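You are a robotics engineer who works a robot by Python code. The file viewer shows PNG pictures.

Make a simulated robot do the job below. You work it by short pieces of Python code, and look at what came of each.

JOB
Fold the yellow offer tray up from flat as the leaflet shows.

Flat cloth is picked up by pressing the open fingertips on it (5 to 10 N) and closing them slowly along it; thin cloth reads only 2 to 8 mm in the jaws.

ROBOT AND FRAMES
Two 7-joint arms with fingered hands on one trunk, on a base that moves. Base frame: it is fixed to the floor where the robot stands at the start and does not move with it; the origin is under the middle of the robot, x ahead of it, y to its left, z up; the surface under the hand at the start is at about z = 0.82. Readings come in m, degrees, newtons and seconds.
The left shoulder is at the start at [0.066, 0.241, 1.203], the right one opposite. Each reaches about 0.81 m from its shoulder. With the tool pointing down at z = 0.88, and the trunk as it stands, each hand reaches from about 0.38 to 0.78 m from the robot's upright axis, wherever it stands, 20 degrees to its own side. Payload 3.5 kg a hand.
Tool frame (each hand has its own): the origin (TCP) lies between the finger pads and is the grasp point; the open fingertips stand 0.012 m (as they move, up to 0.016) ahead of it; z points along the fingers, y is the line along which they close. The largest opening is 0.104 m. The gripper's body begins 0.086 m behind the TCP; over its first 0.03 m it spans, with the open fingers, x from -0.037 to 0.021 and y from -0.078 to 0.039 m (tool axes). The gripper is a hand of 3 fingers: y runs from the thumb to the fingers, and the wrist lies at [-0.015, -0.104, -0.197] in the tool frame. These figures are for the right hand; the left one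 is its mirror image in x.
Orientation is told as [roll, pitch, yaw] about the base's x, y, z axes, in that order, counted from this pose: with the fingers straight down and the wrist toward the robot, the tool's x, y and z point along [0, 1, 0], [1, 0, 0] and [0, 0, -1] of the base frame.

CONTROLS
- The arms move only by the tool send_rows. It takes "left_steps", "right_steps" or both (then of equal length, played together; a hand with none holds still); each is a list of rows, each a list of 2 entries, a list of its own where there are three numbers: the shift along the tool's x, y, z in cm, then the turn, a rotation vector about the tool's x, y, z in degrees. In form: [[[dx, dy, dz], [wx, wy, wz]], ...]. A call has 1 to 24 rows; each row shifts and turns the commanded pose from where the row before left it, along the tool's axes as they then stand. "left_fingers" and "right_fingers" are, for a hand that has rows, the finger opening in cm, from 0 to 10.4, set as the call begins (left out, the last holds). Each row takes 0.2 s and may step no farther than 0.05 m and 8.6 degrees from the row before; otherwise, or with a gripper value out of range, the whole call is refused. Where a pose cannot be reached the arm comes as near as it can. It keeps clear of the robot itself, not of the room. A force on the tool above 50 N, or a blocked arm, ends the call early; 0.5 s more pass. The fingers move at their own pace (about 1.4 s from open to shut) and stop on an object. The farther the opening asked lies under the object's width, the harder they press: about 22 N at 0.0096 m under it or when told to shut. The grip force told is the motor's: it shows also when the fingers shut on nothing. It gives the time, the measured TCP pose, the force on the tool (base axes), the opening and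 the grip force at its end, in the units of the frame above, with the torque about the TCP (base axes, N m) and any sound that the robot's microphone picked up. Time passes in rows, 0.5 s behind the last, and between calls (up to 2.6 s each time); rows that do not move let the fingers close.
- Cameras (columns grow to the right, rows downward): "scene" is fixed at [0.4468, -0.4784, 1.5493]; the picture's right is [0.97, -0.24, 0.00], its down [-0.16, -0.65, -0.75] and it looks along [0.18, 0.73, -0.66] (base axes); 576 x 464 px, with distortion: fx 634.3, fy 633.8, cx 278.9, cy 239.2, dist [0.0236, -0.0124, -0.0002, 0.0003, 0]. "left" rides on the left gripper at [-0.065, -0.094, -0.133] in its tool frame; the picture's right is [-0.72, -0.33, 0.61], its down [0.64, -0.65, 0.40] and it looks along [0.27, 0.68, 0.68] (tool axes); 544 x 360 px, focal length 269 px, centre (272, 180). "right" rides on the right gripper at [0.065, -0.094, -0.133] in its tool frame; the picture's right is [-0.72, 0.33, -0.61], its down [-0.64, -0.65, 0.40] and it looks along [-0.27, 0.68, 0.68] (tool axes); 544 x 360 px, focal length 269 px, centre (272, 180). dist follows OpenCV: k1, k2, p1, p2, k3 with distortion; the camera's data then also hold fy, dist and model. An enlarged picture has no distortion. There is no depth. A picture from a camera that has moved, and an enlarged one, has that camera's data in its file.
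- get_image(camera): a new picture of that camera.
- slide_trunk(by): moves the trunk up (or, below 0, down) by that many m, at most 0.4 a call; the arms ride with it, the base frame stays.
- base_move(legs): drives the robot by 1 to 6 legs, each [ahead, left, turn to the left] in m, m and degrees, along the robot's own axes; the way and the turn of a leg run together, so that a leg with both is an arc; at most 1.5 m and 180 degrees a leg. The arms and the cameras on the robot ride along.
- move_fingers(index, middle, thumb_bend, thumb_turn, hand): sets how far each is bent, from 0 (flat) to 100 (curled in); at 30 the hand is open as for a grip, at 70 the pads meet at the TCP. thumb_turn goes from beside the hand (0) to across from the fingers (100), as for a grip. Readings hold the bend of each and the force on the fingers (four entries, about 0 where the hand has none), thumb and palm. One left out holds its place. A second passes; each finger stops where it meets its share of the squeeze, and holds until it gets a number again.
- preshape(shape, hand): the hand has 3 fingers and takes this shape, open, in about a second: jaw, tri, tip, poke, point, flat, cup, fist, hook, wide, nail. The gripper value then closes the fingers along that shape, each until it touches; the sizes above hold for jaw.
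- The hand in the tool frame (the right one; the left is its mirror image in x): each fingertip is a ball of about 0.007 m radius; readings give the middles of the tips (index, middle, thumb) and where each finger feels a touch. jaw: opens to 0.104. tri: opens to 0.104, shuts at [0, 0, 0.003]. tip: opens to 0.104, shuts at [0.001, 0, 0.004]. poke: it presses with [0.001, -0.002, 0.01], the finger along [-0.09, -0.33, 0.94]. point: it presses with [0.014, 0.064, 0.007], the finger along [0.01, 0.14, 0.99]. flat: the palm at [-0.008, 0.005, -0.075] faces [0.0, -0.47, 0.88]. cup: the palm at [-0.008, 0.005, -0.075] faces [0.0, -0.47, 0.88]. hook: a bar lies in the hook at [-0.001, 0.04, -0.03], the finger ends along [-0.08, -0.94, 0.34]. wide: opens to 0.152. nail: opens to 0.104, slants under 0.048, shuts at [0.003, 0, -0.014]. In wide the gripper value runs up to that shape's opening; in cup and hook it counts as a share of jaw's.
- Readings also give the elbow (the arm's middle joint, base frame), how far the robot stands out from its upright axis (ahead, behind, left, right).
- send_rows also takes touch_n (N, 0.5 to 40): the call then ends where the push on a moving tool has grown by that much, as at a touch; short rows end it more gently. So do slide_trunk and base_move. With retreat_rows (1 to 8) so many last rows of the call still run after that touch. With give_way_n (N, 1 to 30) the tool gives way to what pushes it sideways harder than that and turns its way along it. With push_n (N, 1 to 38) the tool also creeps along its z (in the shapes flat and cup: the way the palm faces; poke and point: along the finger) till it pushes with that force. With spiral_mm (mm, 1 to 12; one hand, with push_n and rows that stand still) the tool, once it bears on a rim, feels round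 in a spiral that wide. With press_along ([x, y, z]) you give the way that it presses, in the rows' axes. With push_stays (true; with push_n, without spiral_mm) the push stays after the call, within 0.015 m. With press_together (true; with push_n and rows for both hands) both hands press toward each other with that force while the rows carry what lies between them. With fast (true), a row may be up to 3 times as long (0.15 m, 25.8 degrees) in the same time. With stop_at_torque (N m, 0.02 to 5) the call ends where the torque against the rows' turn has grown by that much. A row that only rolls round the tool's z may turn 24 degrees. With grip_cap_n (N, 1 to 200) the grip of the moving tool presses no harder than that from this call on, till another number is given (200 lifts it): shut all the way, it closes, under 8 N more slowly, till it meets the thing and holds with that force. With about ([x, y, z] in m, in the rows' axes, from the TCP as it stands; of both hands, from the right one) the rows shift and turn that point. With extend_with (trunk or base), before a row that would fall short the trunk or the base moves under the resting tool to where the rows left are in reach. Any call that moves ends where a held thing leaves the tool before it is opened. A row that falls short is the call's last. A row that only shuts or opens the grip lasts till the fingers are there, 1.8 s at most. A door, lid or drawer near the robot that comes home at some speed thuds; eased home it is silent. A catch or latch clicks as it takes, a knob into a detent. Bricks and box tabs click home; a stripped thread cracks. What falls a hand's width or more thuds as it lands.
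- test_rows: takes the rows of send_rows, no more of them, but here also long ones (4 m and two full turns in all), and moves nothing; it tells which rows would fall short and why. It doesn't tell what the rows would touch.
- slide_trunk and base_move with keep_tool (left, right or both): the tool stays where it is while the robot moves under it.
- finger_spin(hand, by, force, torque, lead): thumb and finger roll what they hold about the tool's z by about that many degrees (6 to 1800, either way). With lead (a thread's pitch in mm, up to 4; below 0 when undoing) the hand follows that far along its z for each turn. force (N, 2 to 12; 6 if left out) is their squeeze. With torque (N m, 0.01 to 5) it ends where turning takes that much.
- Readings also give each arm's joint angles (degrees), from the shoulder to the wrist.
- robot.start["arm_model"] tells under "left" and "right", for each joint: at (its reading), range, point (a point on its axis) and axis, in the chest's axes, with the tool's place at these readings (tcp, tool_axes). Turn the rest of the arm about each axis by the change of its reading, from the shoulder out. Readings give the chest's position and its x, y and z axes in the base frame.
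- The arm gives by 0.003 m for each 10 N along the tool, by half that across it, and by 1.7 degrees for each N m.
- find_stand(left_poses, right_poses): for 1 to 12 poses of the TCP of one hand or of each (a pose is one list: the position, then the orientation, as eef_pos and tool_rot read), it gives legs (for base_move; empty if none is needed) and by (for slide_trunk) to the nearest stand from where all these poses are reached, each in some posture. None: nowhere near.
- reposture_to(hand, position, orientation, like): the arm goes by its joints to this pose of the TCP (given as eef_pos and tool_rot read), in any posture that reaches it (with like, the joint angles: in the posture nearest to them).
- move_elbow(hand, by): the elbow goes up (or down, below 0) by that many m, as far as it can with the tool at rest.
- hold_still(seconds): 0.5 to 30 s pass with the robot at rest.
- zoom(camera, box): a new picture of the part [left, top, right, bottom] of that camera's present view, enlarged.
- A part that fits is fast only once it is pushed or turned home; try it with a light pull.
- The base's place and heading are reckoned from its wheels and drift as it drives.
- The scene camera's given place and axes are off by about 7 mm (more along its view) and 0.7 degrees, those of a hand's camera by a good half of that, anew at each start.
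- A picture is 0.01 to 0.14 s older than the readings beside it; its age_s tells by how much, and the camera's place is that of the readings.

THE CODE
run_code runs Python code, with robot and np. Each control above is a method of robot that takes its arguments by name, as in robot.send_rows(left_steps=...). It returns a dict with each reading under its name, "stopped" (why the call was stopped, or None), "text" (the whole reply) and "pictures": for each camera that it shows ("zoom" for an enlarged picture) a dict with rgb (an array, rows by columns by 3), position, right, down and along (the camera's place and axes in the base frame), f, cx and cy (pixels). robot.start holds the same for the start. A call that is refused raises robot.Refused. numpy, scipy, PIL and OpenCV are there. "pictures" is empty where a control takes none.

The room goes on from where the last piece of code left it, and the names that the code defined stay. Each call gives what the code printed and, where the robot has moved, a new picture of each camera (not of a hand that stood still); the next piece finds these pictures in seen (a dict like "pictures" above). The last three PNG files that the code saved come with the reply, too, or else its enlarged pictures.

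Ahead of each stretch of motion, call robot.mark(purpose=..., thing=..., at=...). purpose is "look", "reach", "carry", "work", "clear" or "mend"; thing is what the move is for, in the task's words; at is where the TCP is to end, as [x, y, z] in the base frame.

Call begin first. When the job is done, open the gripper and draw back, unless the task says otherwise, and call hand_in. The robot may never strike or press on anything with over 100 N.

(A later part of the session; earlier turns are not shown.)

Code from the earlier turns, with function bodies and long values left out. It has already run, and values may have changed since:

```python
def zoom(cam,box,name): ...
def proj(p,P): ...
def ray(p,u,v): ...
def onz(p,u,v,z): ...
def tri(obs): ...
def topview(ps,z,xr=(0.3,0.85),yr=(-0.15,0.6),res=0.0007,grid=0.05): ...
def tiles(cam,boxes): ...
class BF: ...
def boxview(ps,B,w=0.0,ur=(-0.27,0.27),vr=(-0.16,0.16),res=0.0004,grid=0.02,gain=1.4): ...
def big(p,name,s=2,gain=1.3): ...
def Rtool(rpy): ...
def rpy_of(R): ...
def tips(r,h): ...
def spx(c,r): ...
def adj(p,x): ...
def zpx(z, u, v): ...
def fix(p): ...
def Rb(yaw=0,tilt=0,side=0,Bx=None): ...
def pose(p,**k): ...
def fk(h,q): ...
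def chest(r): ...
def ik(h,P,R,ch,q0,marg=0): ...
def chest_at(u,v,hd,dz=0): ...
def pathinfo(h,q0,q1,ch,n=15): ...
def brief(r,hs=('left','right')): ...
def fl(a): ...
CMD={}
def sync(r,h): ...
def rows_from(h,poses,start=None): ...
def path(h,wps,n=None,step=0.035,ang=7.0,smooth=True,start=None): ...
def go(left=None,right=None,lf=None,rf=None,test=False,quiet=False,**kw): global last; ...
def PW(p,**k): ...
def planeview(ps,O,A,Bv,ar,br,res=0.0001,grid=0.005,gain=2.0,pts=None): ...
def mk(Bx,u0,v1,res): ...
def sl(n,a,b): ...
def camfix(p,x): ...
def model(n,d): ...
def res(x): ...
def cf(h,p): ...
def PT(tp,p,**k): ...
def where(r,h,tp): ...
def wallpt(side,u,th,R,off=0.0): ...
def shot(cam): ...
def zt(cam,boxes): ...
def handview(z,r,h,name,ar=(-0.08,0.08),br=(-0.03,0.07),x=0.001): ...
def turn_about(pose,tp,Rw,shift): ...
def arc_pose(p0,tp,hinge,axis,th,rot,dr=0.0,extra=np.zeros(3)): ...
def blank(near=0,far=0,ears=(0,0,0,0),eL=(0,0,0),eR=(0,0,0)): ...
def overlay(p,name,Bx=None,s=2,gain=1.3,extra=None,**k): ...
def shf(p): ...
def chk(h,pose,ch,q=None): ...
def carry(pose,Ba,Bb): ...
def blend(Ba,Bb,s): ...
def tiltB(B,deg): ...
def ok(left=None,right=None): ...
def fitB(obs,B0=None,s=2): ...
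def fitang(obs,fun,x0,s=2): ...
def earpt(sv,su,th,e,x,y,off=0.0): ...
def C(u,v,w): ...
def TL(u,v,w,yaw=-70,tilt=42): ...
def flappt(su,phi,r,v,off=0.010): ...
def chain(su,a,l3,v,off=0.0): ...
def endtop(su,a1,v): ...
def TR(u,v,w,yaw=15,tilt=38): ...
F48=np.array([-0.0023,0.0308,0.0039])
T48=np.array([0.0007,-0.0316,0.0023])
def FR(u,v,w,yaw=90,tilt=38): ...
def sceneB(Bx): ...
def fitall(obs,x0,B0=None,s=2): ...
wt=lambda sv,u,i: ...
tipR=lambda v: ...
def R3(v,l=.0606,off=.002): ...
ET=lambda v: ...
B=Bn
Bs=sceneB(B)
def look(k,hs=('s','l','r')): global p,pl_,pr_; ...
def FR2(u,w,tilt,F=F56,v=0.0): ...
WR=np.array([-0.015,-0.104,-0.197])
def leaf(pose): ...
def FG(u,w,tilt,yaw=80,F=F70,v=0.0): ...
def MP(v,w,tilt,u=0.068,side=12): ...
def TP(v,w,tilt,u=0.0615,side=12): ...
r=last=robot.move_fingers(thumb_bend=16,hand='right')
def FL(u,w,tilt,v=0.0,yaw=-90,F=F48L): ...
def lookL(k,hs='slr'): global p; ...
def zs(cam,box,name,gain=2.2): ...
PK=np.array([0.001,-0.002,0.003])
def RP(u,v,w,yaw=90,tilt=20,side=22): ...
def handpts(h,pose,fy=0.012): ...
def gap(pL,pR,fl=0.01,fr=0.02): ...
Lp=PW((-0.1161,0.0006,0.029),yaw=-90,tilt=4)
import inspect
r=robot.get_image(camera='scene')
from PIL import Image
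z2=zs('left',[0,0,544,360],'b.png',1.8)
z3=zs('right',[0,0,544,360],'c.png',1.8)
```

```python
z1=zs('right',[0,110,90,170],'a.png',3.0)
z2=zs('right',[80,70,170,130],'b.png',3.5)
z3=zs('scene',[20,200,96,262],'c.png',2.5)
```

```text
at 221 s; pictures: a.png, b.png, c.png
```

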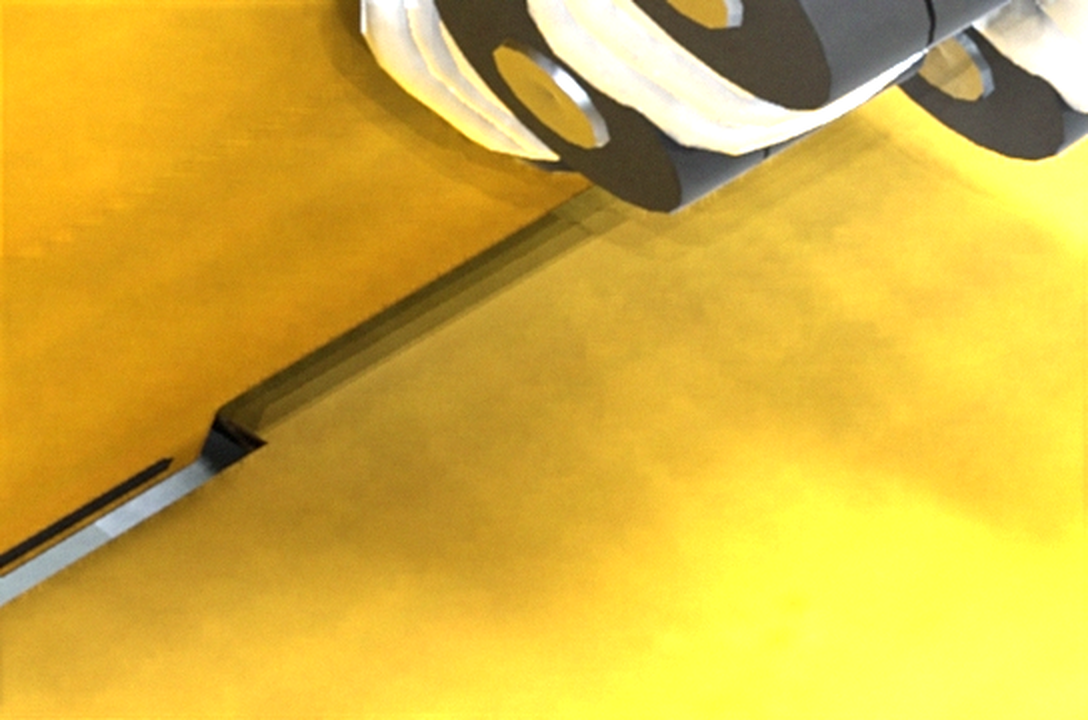

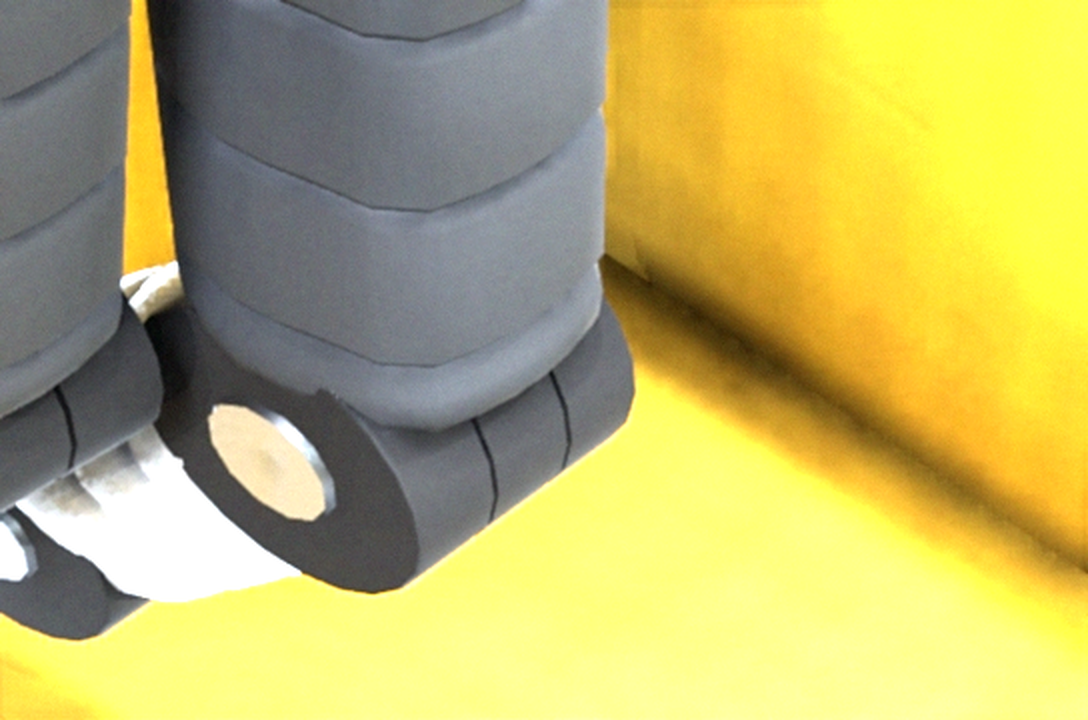

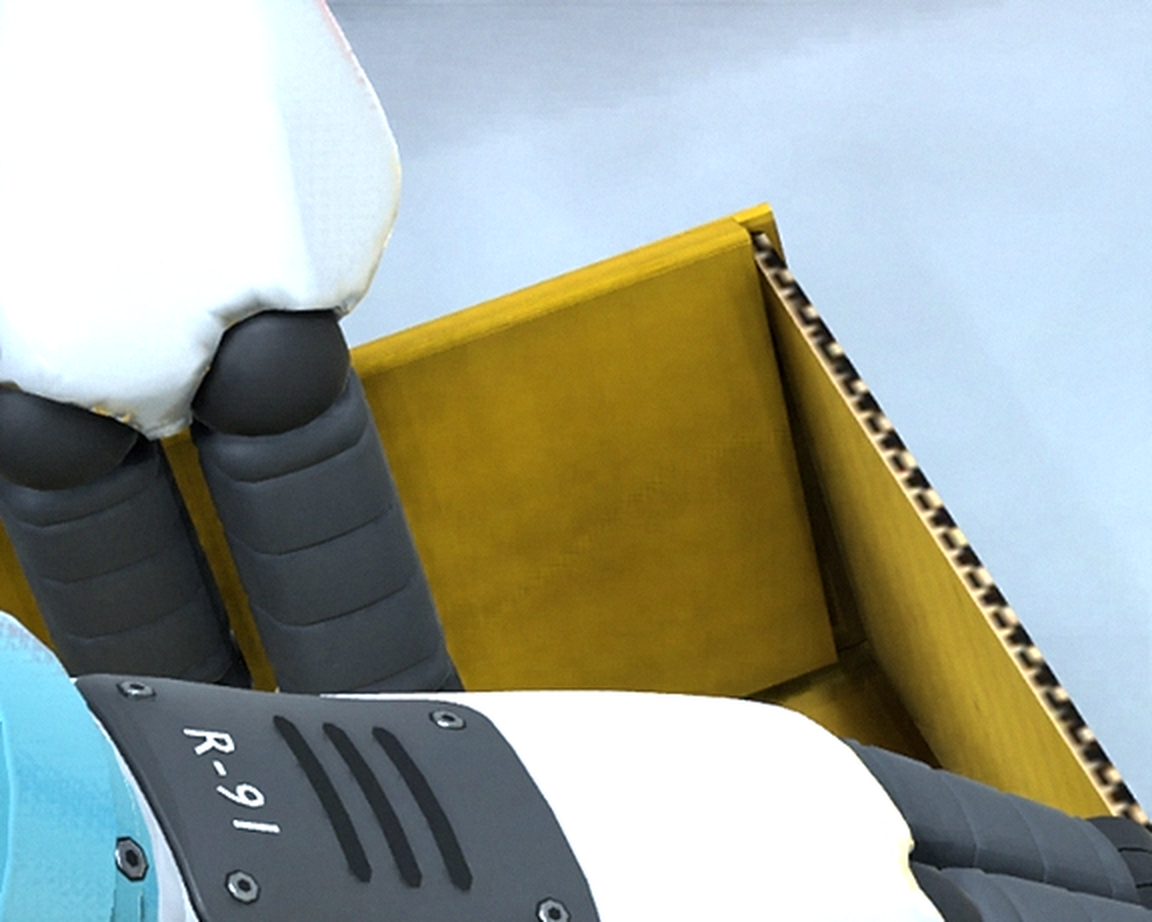

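```python
print(r.keys()); print(r['text'][:600])
Lp=PW((-0.1161,0.0006,0.031),yaw=-90,tilt=4)
P0,R0=CMD['right']
w1=(P0+B.R@np.array([0,0.005,0.006]),R0)
w2=(P0+B.R@np.array([0,0.006,0.04]),R0)
hov=RP(-0.1105,0.056,0.098)
mid=RP(-0.03,0.045,0.125,yaw=60,tilt=14,side=20)
pr=path('right',[w1,w2,mid,hov])
print(len(pr),[gap(Lp,q,0.01,0.05) for q in pr])
print([np.round(B.B(q[0])*1000).tolist() for q in pr])
print([leaf(q)[1] for q in pr])
ok(right=pr)
```

```text
dict_keys(['stopped', 'text', 'taken', 'pictures'])
taken
18 [113, 109, 102, 95, 88, 80, 71, 61, 51, 42, 33, 26, 19, 14, 8, 4, -1, -7]
[[55.0, -4.0, 86.0], [55.0, -3.0, 96.0], [53.0, -0.0, 102.0], [49.0, 3.0, 107.0], [45.0, 6.0, 112.0], [39.0, 11.0, 116.0], [32.0, 16.0, 119.0], [24.0, 21.0, 122.0], [15.0, 26.0, 124.0], [6.0, 31.0, 125.0], [-4.0, 36.0, 126.0], [-14.0, 41.0, 127.0], [-25.0, 46.0, 127.0], [-37.0, 50.0, 127.0], [-52.0, 52.0, 123.0], [-71.0, 55.0, 117.0], [-91.0, 56.0, 109.0], [-112.0, 58.0, 100.0]]
[0.224, 0.221, 0.211, 0.198, 0.184, 0.167, 0.148, 0.128, 0.108, 0.086, 0.065, 0.043, 0.023, 0.003, -0.017, -0.035, -0.052, -0.068]
right hand would fall short: row 14, 15, 16, 17, 18 (row 14: the arm is stretched; short by 0.01 m and 5.0 degrees; no clear posture reaches the last pose from here; it does with the base 0.1 m ahead and 0.0 to the left and the trunk moved by -0.3; with extend_with the robot looks for a place from which the rows are in reach)
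right fingertips at the last pose, as now bent (base frame): [[0.256, 0.47, 0.967], [0.26, 0.478, 0.947], [0.357, 0.362, 0.899]]
at 221 s; pictures: scene
```

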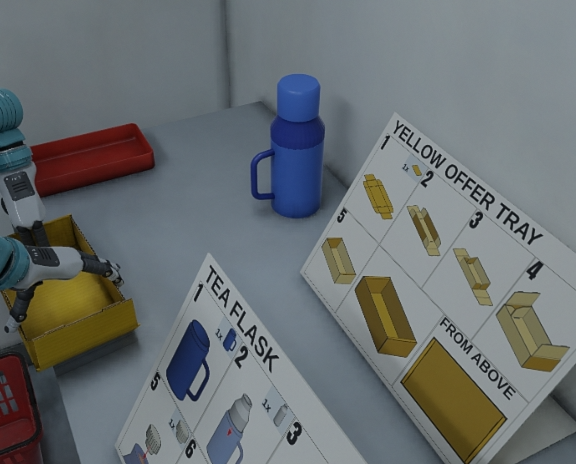

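```python
am=robot.start['arm_model']['right']
print(am.keys() if isinstance(am,dict) else type(am))
cp=np.array(last['chest position']); ca=np.array(last['chest axes'])
try:
    j=am['joints'] if 'joints' in am else am
    print(j)
except Exception as e: print(e)
print(WR)
```

```text
dict_keys(['at', 'range', 'point', 'axis', 'slides', 'tcp', 'tool_axes'])
{'at': [108.39, 4.4, -72.94, 109.09, -111.12, 111.2, -83.21], 'range': [[-66.0, 170.0], [-23.0, 147.0], [-147.0, 147.0], [2.0, 144.0], [-164.0, 164.0], [-115.0, 115.0], [-172.0, 172.0]], 'point': [[0.02, -0.1735, 0.0], [0.02, -0.2405, 0.0], [0.1056, -0.2475, 0.0285], [0.3047, -0.2363, 0.1036], [0.3007, -0.1469, 0.1311], [0.238, 0.0284, 0.1656], [0.2764, 0.0284, 0.1263]], 'axis': [[0.0, -1.0, 0.0], [0.3155, 0.0, -0.9489], [0.9461, -0.0767, 0.3146], [-0.323, -0.2925, 0.9], [-0.3311, 0.9259, 0.1821], [-0.7106, -0.1177, -0.6937], [0.6986, 0.0, -0.7155]], 'slides': [False, False, False, False, False, False, False], 'tcp': [0.3667, 0.0435, -0.0167], 'tool_axes': [[0.0003, 1.0, 0.0004], [0.9919, -0.0004, 0.1273], [0.1273, 0.0003, -0.9919]]}
[-0.015 -0.104 -0.197]
at 221 s; pictures: none, as the robot has not moved
```

```python
sh=cp+np.array([0.02,-0.2405,0])@ca
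print('shoulder',sh,np.round(B.B(sh),3))
print('wrist dist now',np.linalg.norm(CMD['right'][0]+CMD['right'][1]@WR-sh))
print([round(np.linalg.norm(q[0]+q[1]@WR-sh),3) for q in pr])
res=[]
for v in(0.05,0.056,0.06):
  for yaw in range(20,111,10):
    for tilt in(0,10,20,30,40):
        for side in(-10,0,10,20,30):
            q=RP(-0.112,v,0.074,yaw,tilt,side); qh=RP(-0.112,v,0.088,yaw,tilt,side)
            res.append((min(gap(Lp,q,0.01,0.004),gap(Lp,qh,0.01,0.004)),round(np.linalg.norm(q[0]+q[1]@WR-sh),3),v,yaw,tilt,side))
for lim in(0.56,0.58,0.60,0.62,0.64,0.66):
    print(lim,sorted([x for x in res if x[1]<lim],reverse=True)[:4])
```

```text
shoulder [-0.0421359  -0.09463705  1.2035958 ] [ 0.238 -0.435  0.381]
wrist dist now 0.37816719392729964
[np.float64(0.372), np.float64(0.372), np.float64(0.378), np.float64(0.387), np.float64(0.401), np.float64(0.417), np.float64(0.436), np.float64(0.457), np.float64(0.48), np.float64(0.503), np.float64(0.528), np.float64(0.553), np.float64(0.578), np.float64(0.604), np.float64(0.631), np.float64(0.658), np.float64(0.687), np.float64(0.716)]
0.56 [(20, np.float64(0.558), 0.06, 60, 40, 0), (20, np.float64(0.558), 0.06, 50, 40, 10), (19, np.float64(0.557), 0.06, 40, 40, 20), (19, np.float64(0.557), 0.06, 30, 40, 30)]
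0.58 [(20, np.float64(0.56), 0.06, 60, 30, 0), (20, np.float64(0.558), 0.06, 60, 40, 0), (20, np.float64(0.558), 0.06, 50, 40, 10), (19, np.float64(0.568), 0.06, 60, 20, 0)]
0.6 [(22, np.float64(0.593), 0.06, 50, 30, 20), (22, np.float64(0.59), 0.06, 40, 40, 30), (21, np.float64(0.597), 0.06, 40, 20, 30), (21, np.float64(0.593), 0.06, 60, 30, 10)]
0.62 [(22, np.float64(0.614), 0.06, 50, 10, 20), (22, np.float64(0.612), 0.06, 60, 10, 10), (22, np.float64(0.601), 0.06, 50, 20, 20), (22, np.float64(0.6), 0.06, 60, 20, 10)]
0.64 [(22, np.float64(0.632), 0.06, 50, 0, 20), (22, np.float64(0.631), 0.06, 50, 20, 30), (22, np.float64(0.629), 0.06, 60, 0, 10), (22, np.float64(0.625), 0.06, 50, 30, 30)]
0.66 [(23, np.float64(0.656), 0.06, 50, 0, 30), (23, np.float64(0.641), 0.06, 50, 10, 30), (22, np.float64(0.657), 0.06, 60, 0, 20), (22, np.float64(0.642), 0.06, 60, 10, 20)]
at 221 s; pictures: none, as the robot has not moved
```

```python
P0,R0r=CMD['right']
w1=(P0+B.R@np.array([0,0.005,0.005]),R0r)
w2=(P0+B.R@np.array([-0.002,0.008,0.05]),R0r)
hold=lambda h,n:[CMD[h]]*n
pr=[(P0+B.R@np.array([0,0.002,0.001]),R0r),(P0+B.R@np.array([0,0.004,0.003]),R0r),w1]+path('right',[w2],n=3,start=w1)
pl=path('left',[Lp],n=6)
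print(np.round(R0,2))
```

```text
[[-0.33  0.94 -0.11]
 [ 0.92  0.34  0.18]
 [ 0.21 -0.04 -0.98]]
at 221 s; pictures: none, as the robot has not moved
```

```python
R0=np.array([[0,1,0],[1,0,0],[0,0,-1]],float).T
print(np.round(Rb(yaw=0,tilt=-2,side=12)-CMD['right'][1],3))
print(np.round(Rb(yaw=-90,tilt=-9)-CMD['left'][1],3))
print(np.round(Rtool([0,0,0]),2))
Lp=PW((-0.1161,0.0006,0.031),yaw=-90,tilt=4)
res=[]
for v in(0.05,0.056):
  for yaw in range(20,111,10):
    for tilt in(0,10,20,30):
        for side in(-10,0,10,20,30):
            q=RP(-0.112,v,0.074,yaw,tilt,side); qh=RP(-0.112,v,0.088,yaw,tilt,side)
            res.append((min(gap(Lp,q,0.01,0.004),gap(Lp,qh,0.01,0.004)),round(float(np.linalg.norm(q[0]+q[1]@WR-sh)),3),v,yaw,tilt,side))
for lim in(0.54,0.56,0.58,0.60,0.62):
    print(lim,sorted([x for x in res if x[1]<lim],reverse=True)[:4])
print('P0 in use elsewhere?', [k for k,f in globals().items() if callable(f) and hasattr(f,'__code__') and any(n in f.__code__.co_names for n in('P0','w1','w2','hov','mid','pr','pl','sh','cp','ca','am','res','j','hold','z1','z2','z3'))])
```

```text
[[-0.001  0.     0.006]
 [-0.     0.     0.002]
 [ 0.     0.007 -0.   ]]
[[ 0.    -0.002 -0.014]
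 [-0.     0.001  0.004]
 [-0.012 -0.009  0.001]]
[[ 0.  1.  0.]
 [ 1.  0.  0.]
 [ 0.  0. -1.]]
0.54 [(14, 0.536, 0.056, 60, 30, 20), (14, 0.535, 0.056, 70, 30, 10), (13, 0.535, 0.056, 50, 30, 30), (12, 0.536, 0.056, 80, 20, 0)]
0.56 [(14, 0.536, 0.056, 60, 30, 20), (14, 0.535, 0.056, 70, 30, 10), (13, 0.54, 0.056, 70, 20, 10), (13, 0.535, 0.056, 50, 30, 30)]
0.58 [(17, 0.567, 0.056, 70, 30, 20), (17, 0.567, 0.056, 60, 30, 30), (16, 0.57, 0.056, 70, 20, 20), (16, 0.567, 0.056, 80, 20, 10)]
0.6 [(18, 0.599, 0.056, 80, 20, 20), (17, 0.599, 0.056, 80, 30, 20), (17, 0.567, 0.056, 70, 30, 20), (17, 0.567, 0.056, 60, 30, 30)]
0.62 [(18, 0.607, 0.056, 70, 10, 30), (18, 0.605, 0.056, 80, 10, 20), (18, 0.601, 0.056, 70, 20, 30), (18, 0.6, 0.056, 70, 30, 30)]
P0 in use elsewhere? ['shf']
at 221 s; pictures: none, as the robot has not moved
```

```python
Pr,Rr=CMD['right']
wa=(Pr+B.R@np.array([0,0.005,0.005]),Rr)
wb=(Pr+B.R@np.array([-0.004,0.012,0.05]),Rr)
prr=[(Pr+B.R@np.array([0,0.002,0.001]),Rr),(Pr+B.R@np.array([0,0.004,0.003]),Rr),wa]+path('right',[wb],n=3,start=wa)
pll=path('left',[Lp],n=6)
if ok(pll,prr):
    robot.mark(purpose='reach',thing='top of the left end wall of the yellow offer tray',at=[float(x) for x in RP(-0.112,0.056,0.074,70,25,18)[0]])
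    r=go(pll,prr,lf=0.0,rf=15.2,grip_cap_n=10)
    r=robot.preshape(shape='poke',hand='right'); last=r; brief(r)
    print(r['right_fingertips'])
    zs('scene',[0,190,170,380],'a.png',1.8); zs('left',[0,0,544,360],'b.png',1.8); zs('right',[0,0,544,360],'c.png',1.8)
```

```text
t 222.3 stopped: None
left tcp [-116.3    1.6   26.1] rot [-0.5, -3.6, -70.1] F(box) [-0.4 -1.1  8.9] w 0.01 g 10.7 jaw ff [6.1, 2.1, 0.0, 0.1, 9.6, 0.0]
   tips [[-105.7, -4.3, 23.5], [-105.3, 12.0, 23.4], [-125.7, 1.9, 22.9]] q [23.0, 38.0, -18.0, 108.0, 74.0, -81.0, -49.0] elb [-0.38 -0.21  0.15]
right tcp [ 51.9   2.  100.9] rot [12.2, 2.3, 20.0] F(box) [-0.1 -0.4  0.3] w 0.1519 g 0.1 wide ff [0.0, 0.1, 0.1, 0.0, 0.0, 0.0]
   tips [[49.4, 85.2, 114.1], [65.4, 85.2, 108.8], [54.5, -80.3, 119.0]] q [110.0, 13.0, -120.0, 111.0, 49.0, -52.0, 112.0] elb [ 0.35 -0.15  0.43]
   | left_touch: [[-0.0061, 0.0042, 0.0022], [0.0113, 0.0051, 0.0021], [-0.0004, -0.0038, 0.0016]]
   | left joints allow a turn about the tool's z of: [160.0, -140.0]
   | right joints allow a turn about the tool's z of: [140.0, -190.0]
   | stops so far: 1
t 223.9 stopped: None
left tcp [-116.3    1.6   26. ] rot [-0.5, -3.6, -70.1] F(box) [0.2 0.2 8.6] w 0.0102 g 9.9 jaw ff [6.2, 2.2, 0.1, 0.0, 9.2, 0.0]
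   tips [[-105.7, -4.3, 23.4], [-105.3, 12.0, 23.3], [-126.6, 0.7, 23.5]] q [23.0, 38.0, -18.0, 108.0, 74.0, -81.0, -49.0] elb [-0.38 -0.21  0.15]
right tcp [ 50.3   2.5 102.8] rot [12.2, 2.3, 20.0] F(box) [ 0.4 -0.4 -0.5] w 0.0 g 0.1 poke ff [0.0, 0.1, 0.1, 0.1, 0.0, 0.1]
   tips [[47.2, 6.9, 97.9], [68.4, 0.8, 144.3], [46.6, 5.0, 141.6]] q [110.0, 13.0, -120.0, 111.0, 49.0, -53.0, 112.0] elb [ 0.34 -0.15  0.43]
   | left_touch: [[-0.0062, 0.0057, 0.0032], [0.0105, 0.0046, 0.0015], [-0.0013, -0.0039, 0.002]]
   | stops so far: 1
[[0.002, 0.0046, 0.0053], [-0.009, -0.0033, -0.0443], [0.0118, 0.001, -0.0372]]
at 224 s; pictures: scene, right, left, a.png, b.png, c.png
```

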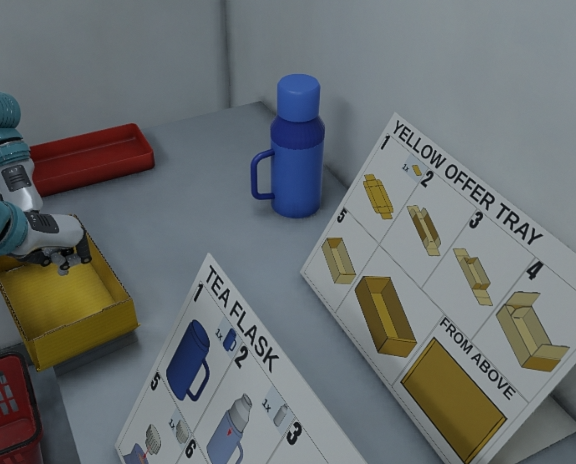

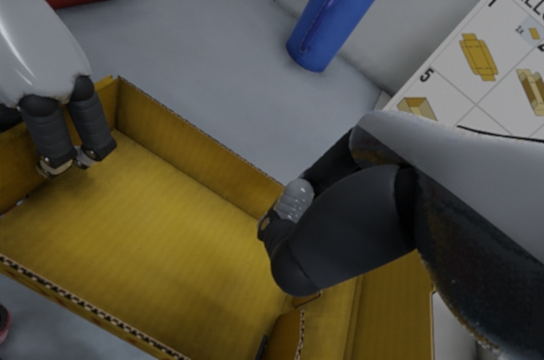

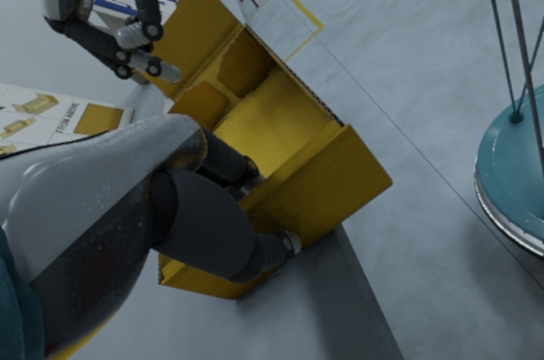

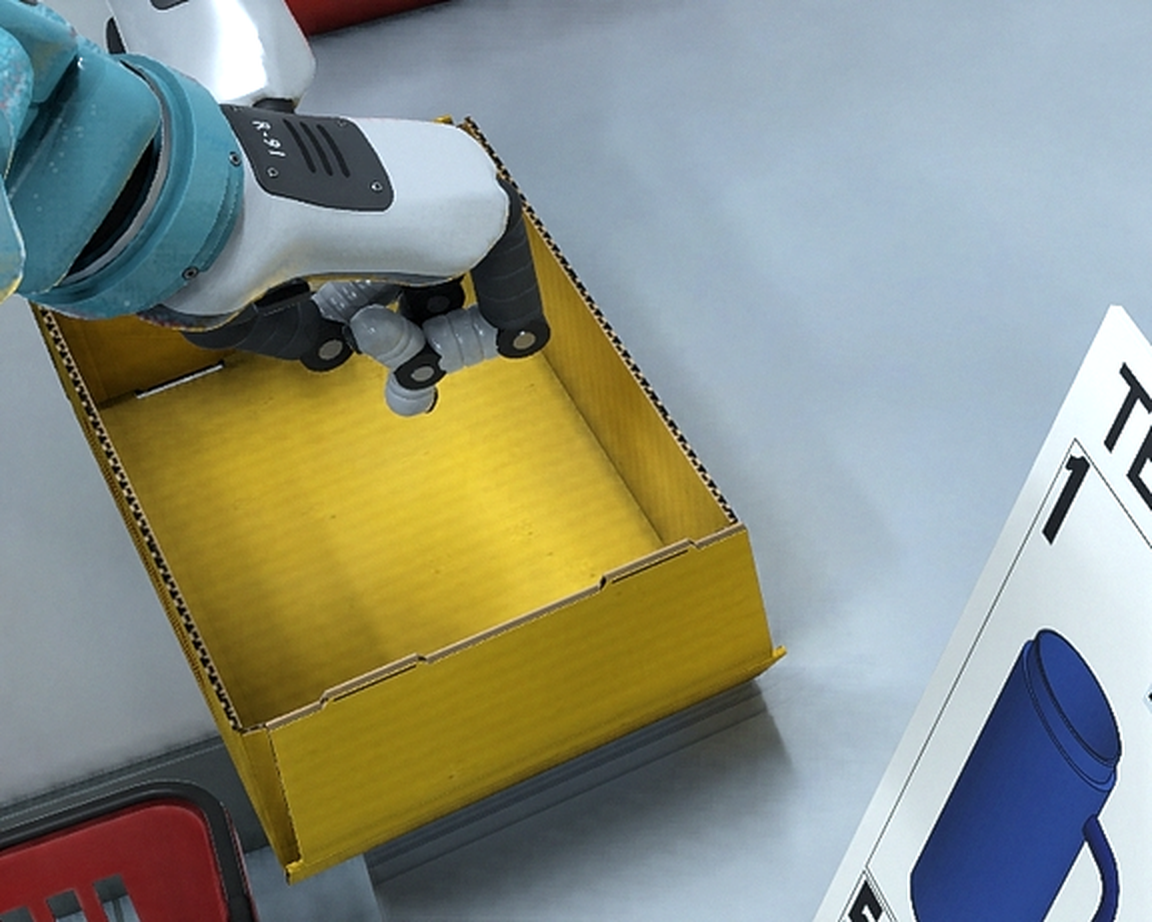

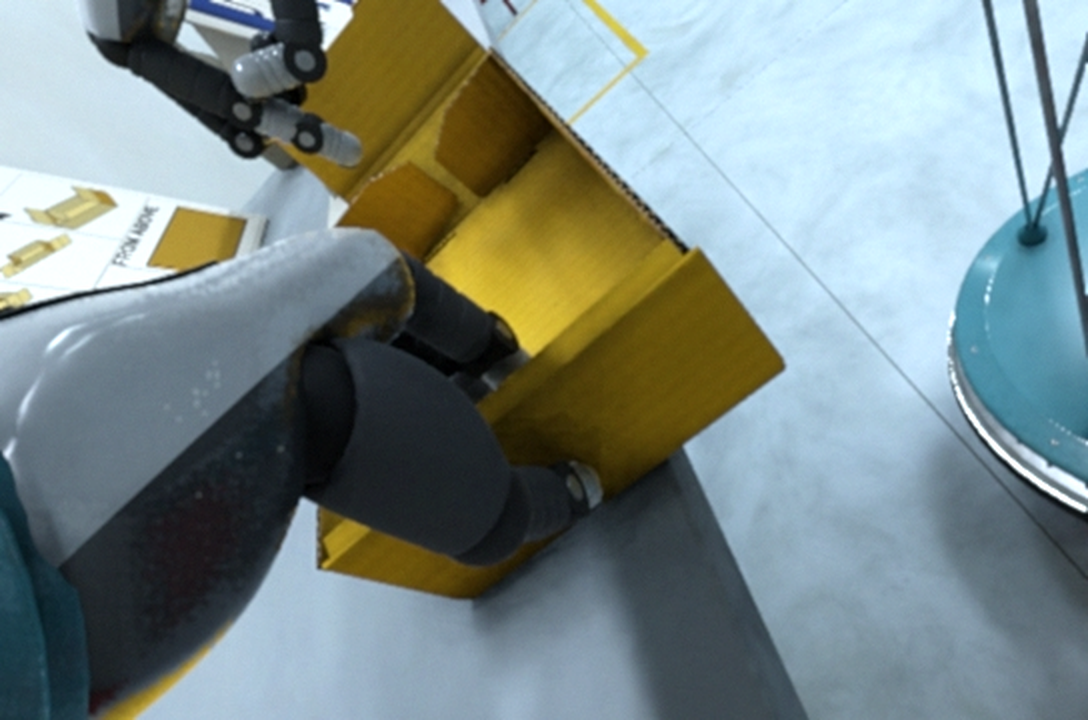

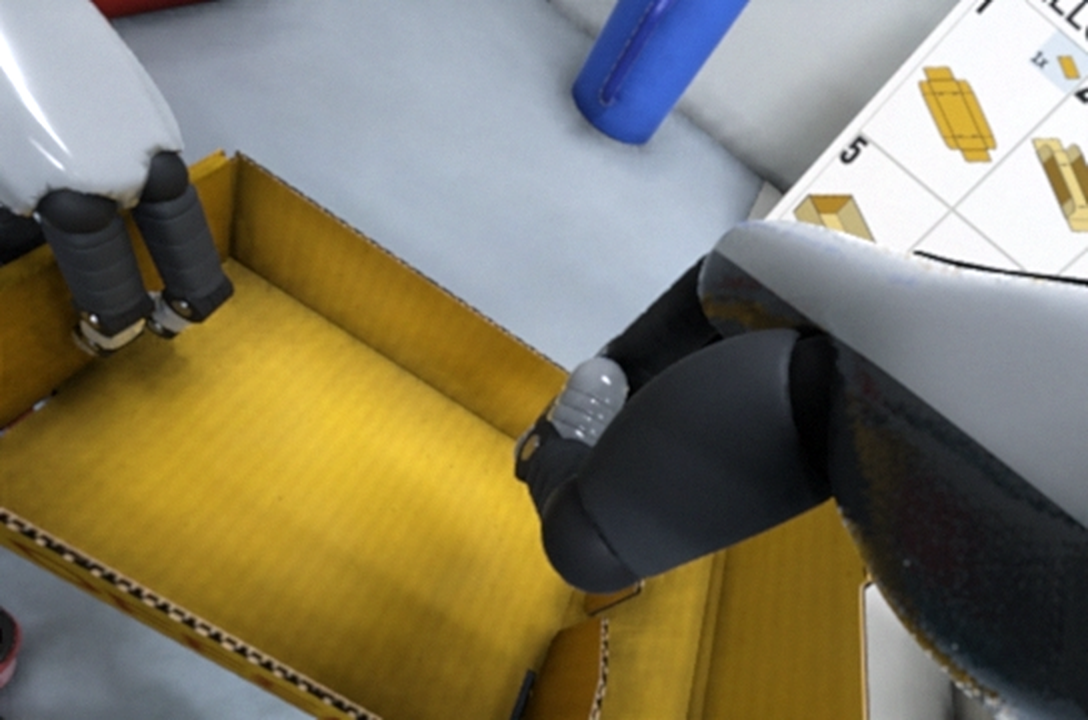

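```python
Lnow=(np.array(r['left_eef_pos']),Rtool(r['left_tool_rot']))
hv=RP(-0.1125,0.056,0.084,70,25,18)
md=RP(-0.06,0.05,0.102,52,18,17)
md2=RP(-0.10,0.056,0.095,66,24,18)
prr=path('right',[md,md2,hv],step=0.03)
print(len(prr),[gap(Lnow,q,0.01,0.004) for q in prr])
if ok(right=prr):
    r=go(right=prr,grip_cap_n=200); print(r['right_fingertips'])
    zs('scene',[0,170,150,300],'a.png',1.8); zs('left',[100,200,250,320],'b.png',2.2); zs('right',[130,100,400,300],'c.png',1.8)
```

```text
11 [94, 83, 71, 59, 47, 36, 26, 18, 12, 9, 14]
t 227.2 stopped: None
left tcp [-116.8    1.8   27. ] rot [-0.5, -3.6, -70.1] F(box) [-0.  -0.6  8.3] w 0.0116 g 9.8 jaw ff [5.6, 2.4, 0.1, 0.1, 8.1, 0.1]
   tips [[-106.1, -4.1, 24.4], [-106.1, 12.1, 25.7], [-126.3, 2.2, 24.7]] q [23.0, 38.0, -18.0, 108.0, 74.0, -82.0, -49.0] elb [-0.38 -0.21  0.15]
right tcp [-112.1   57.9   89.1] rot [17.9, -25.3, 90.2] F(box) [ 0.1 -0.   0.8] w 0.0 g 0.1 poke ff [0.1, 0.0, 0.0, 0.0, 0.1, 0.1]
   tips [[-114.2, 55.8, 88.1], [-83.4, 71.8, 125.3], [-90.6, 57.9, 124.8]] q [93.0, -12.0, -130.0, 46.0, 22.0, 40.0, 90.0] elb [ 0.22 -0.14  0.34]
   | left_touch: [[-0.0067, 0.0058, 0.0031], [0.0112, 0.0056, 0.0017], [-0.0008, -0.0043, 0.0017]]
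   | right joints allow a turn about the tool's z of: [120.0, -10.0]
   | stops so far: 1
[[0.0022, 0.0007, 0.0022], [-0.0087, -0.0047, -0.0472], [0.0056, -0.0031, -0.0412]]
at 227 s; pictures: scene, right, a.png, b.png, c.png
```

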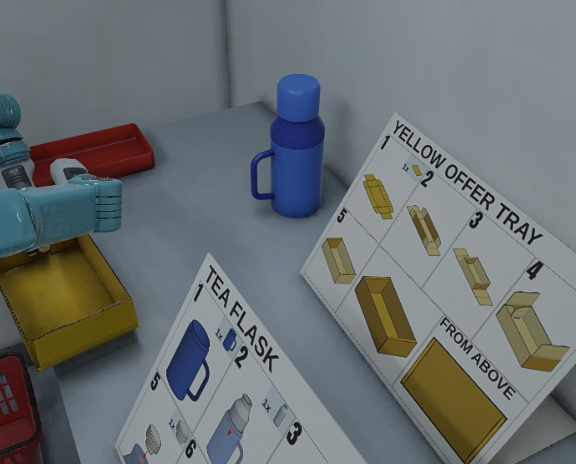

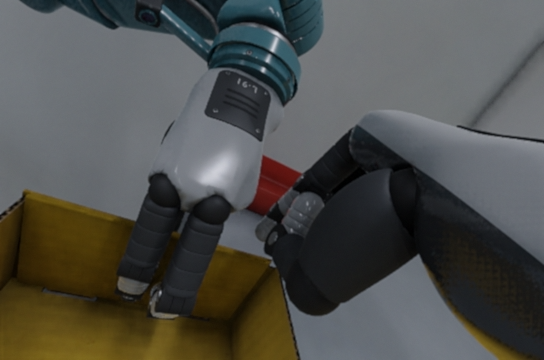

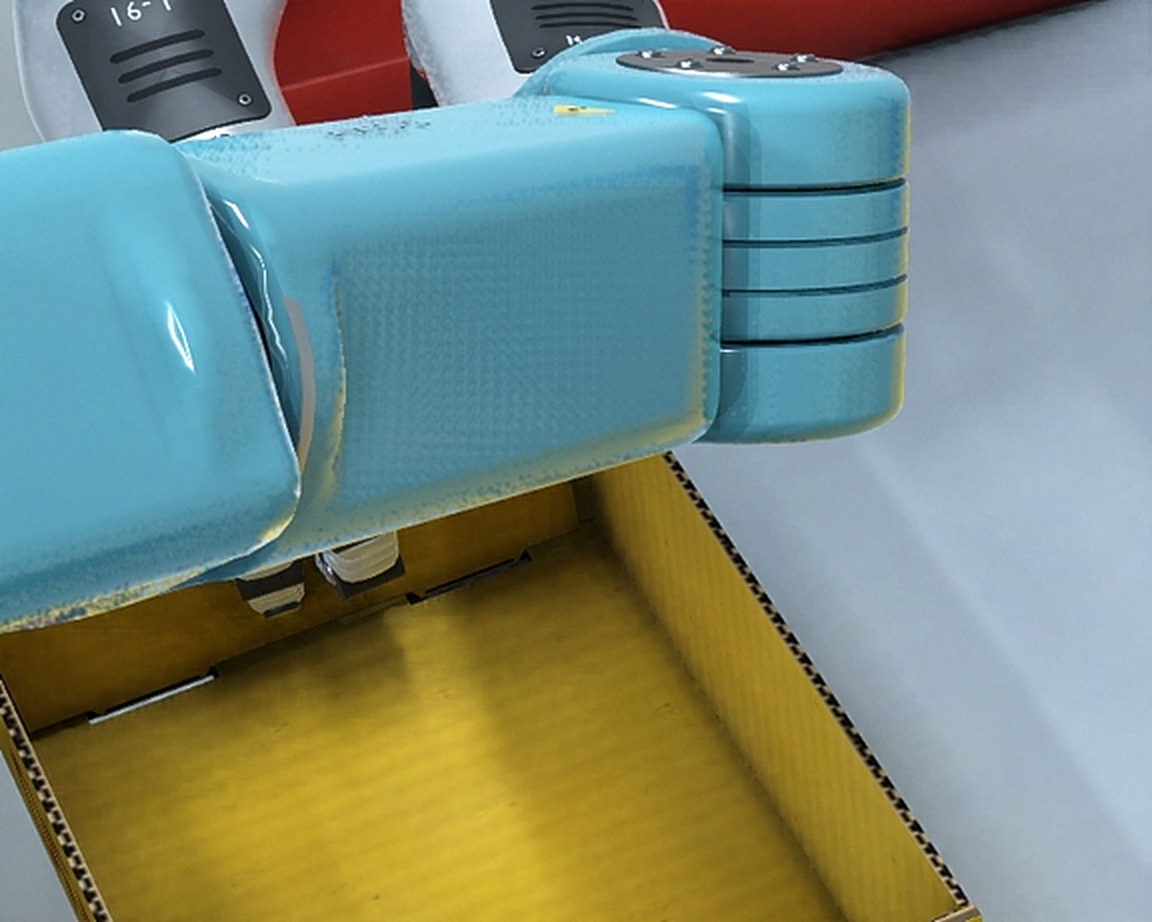

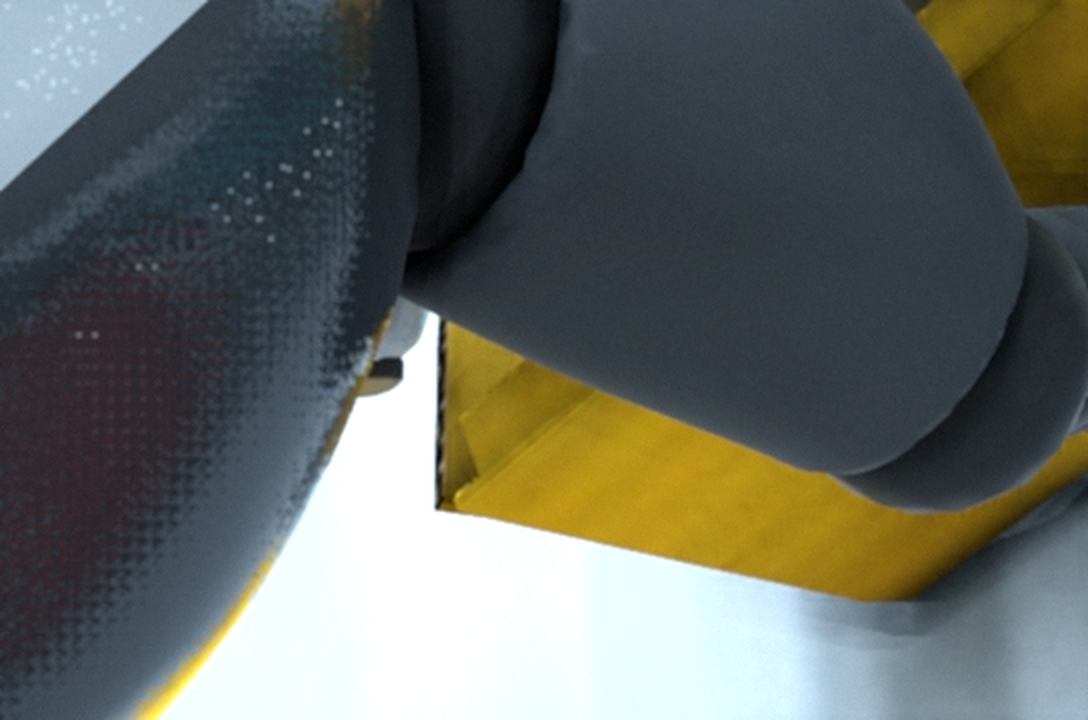

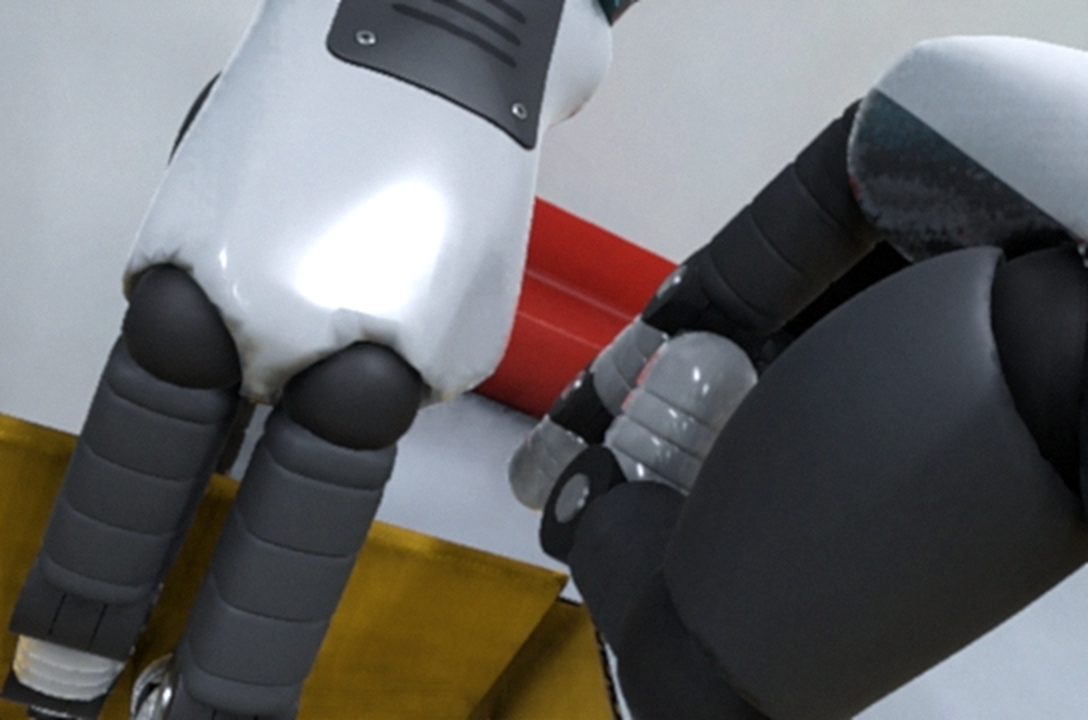

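```python
zl=zs('left',[100,200,250,320],'b.png',2.2); zr=zs('right',[130,100,400,300],'c.png',1.8)
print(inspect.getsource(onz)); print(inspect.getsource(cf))
def ray(p,u,v):
    d=np.array(p['along'])+np.array(p['right'])*(u-p['cx'])/p['f']+np.array(p['down'])*(v-p['cy'])/p['f']; return np.array(p['position']),d/np.linalg.norm(d)
def tri(rs):
    A=sum(np.eye(3)-np.outer(d,d) for o,d in rs); b=sum((np.eye(3)-np.outer(d,d))@o for o,d in rs)
    X=np.linalg.solve(A,b); return X,[float(np.linalg.norm(np.cross(X-o,d))) for o,d in rs]
X,e=tri([ray(zl,461/2,417/2),ray(zr,567/2,577/2)]); print(np.round(B.B(X)*1000,1),e)
print('ball in right pic',proj(zr,tips(r,'right')[0])*2)
for w in(0.064,0.066,0.068):
    print(w,np.round(B.B(onz(zl,461/2,417/2,0.8227+w))*1000,1),np.round(B.B(onz(zl,478/2,478/2,0.8227+w))*1000,1),np.round(B.B(onz(zr,567/2,577/2,0.8227+w))*1000,1))
```

```text
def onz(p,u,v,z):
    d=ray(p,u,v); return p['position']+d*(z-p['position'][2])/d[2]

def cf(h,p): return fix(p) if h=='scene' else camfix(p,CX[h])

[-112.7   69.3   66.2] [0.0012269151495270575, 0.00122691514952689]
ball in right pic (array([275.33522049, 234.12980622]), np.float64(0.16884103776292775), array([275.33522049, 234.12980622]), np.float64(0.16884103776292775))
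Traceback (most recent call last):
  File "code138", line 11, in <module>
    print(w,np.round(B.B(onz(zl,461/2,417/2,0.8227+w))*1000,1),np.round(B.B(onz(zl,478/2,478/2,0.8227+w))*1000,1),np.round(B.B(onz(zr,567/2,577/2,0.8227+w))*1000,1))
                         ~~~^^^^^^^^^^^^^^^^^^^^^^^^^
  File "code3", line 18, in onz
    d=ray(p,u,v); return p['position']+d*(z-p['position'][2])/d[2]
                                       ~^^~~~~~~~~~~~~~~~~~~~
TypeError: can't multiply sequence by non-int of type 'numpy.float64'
at 227 s; pictures: b.png, c.png
```

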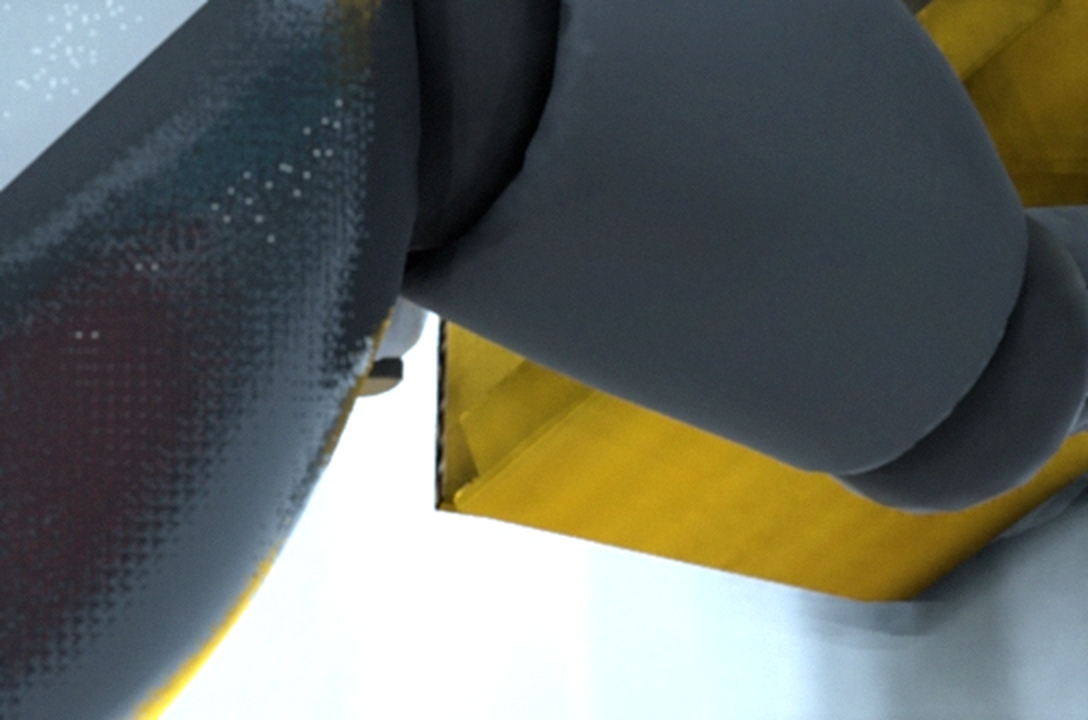

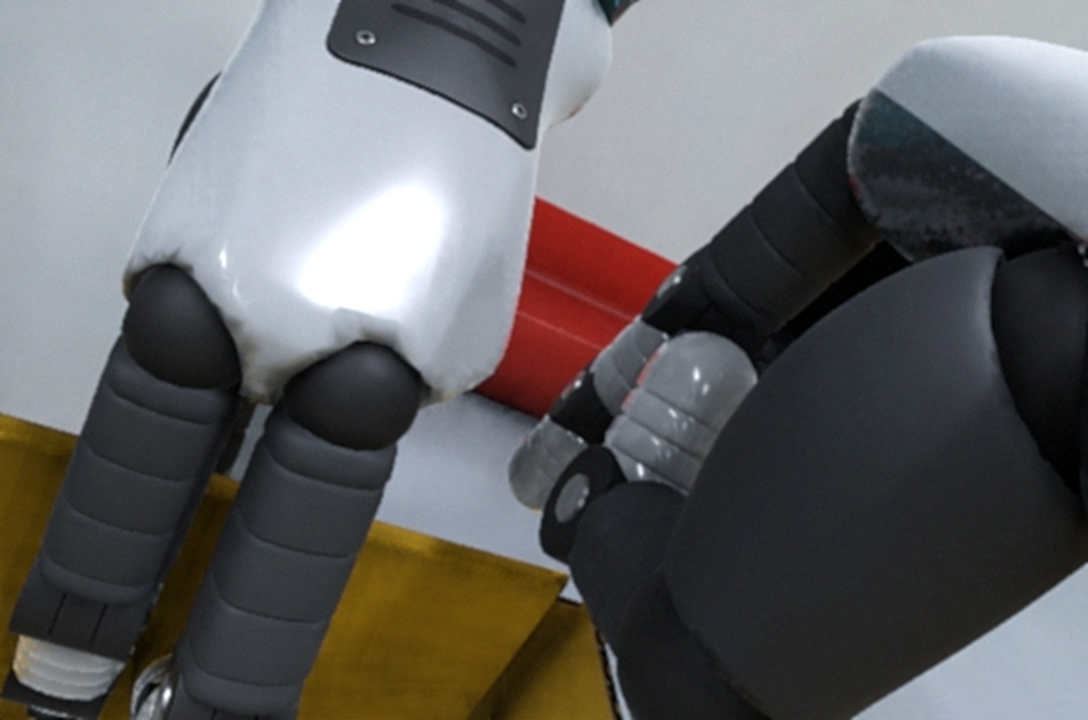

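```python
import cv2
def ray(p,u,v):
    if p.get('dist') is not None and np.any(p['dist']):
        K=np.array([[p['f'],0,p['cx']],[0,p.get('fy',p['f']),p['cy']],[0,0,1.]])
        x,y=cv2.undistortPoints(np.array([[[u,v]]],float),K,np.array(p['dist'],float))[0,0]
    else: x,y=(u-p['cx'])/p['f'],(v-p['cy'])/p['f']
    d=np.array(p['along'])+np.array(p['right'])*x+np.array(p['down'])*y; return d/np.linalg.norm(d)
def tri2(*obs):
    rs=[(np.array(p['position']),ray(p,u,v)) for p,u,v in obs]
    A=sum(np.eye(3)-np.outer(d,d) for o,d in rs); b=sum((np.eye(3)-np.outer(d,d))@o for o,d in rs)
    X=np.linalg.solve(A,b); return np.round(B.B(X)*1000,1),[round(float(np.linalg.norm(np.cross(X-o,d)))*1000,1) for o,d in rs]
Pr,Rr=CMD['right']
dz=np.cumsum([4,4,3]+[1.5]*9)/1000
prr=[(Pr+B.R@np.array([0,-0.001*min(1,d/0.01),-d]),Rr) for d in dz]
if ok(right=prr):
    robot.mark(purpose='work',thing='top of the left end wall (press its tabs into the slots)',at=[float(x) for x in prr[-3][0]])
    r=go(right=prr,touch_n=20); print(r['right_fingertips'])
    zs('scene',[0,220,100,300],'a.png',2.2); zs('right',[20,240,280,360],'b.png',3); zs('right',[130,100,400,300],'c.png',1.8)
```

```text
t 230.1 stopped: None
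left tcp [-116.8    1.5   26.7] rot [-0.5, -3.6, -70.1] F(box) [0.3 0.9 6.5] w 0.011 g 9.9 jaw ff [6.3, 2.1, 0.1, 0.0, 7.8, 0.1]
   tips [[-106.1, -4.5, 24.1], [-104.6, 11.3, 23.9], [-126.3, 1.9, 24.4]] q [23.0, 38.0, -18.0, 108.0, 74.0, -81.0, -49.0] elb [-0.38 -0.21  0.15]
right tcp [-113.8   56.2   71.1] rot [18.1, -25.7, 90.0] F(box) [-2.5 -0.6 11.5] w 0.0 g 0.2 poke ff [11.8, 0.1, 0.1, 0.0, 0.1, 0.0]
   tips [[-115.6, 53.5, 69.3], [-84.8, 70.0, 107.1], [-92.0, 56.2, 106.6]] q [84.0, -10.0, -114.0, 41.0, -4.0, 41.0, 99.0] elb [ 0.22 -0.14  0.3 ]
   | left_touch: [[-0.0063, 0.0051, 0.0038], [0.0102, 0.0053, 0.0023], [0.0009, -0.0043, 0.0019]]
   | right_touch: [[0.0005, -0.0031, 0.0049], -, -]
   | right joints allow a turn about the tool's z of: [60.0, -10.0]
   | stops so far: 1
[[0.0024, -0.0001, 0.0028], [-0.0087, -0.0047, -0.0472], [0.0056, -0.0031, -0.0412]]
at 230 s; pictures: scene, right, a.png, b.png, c.png
```

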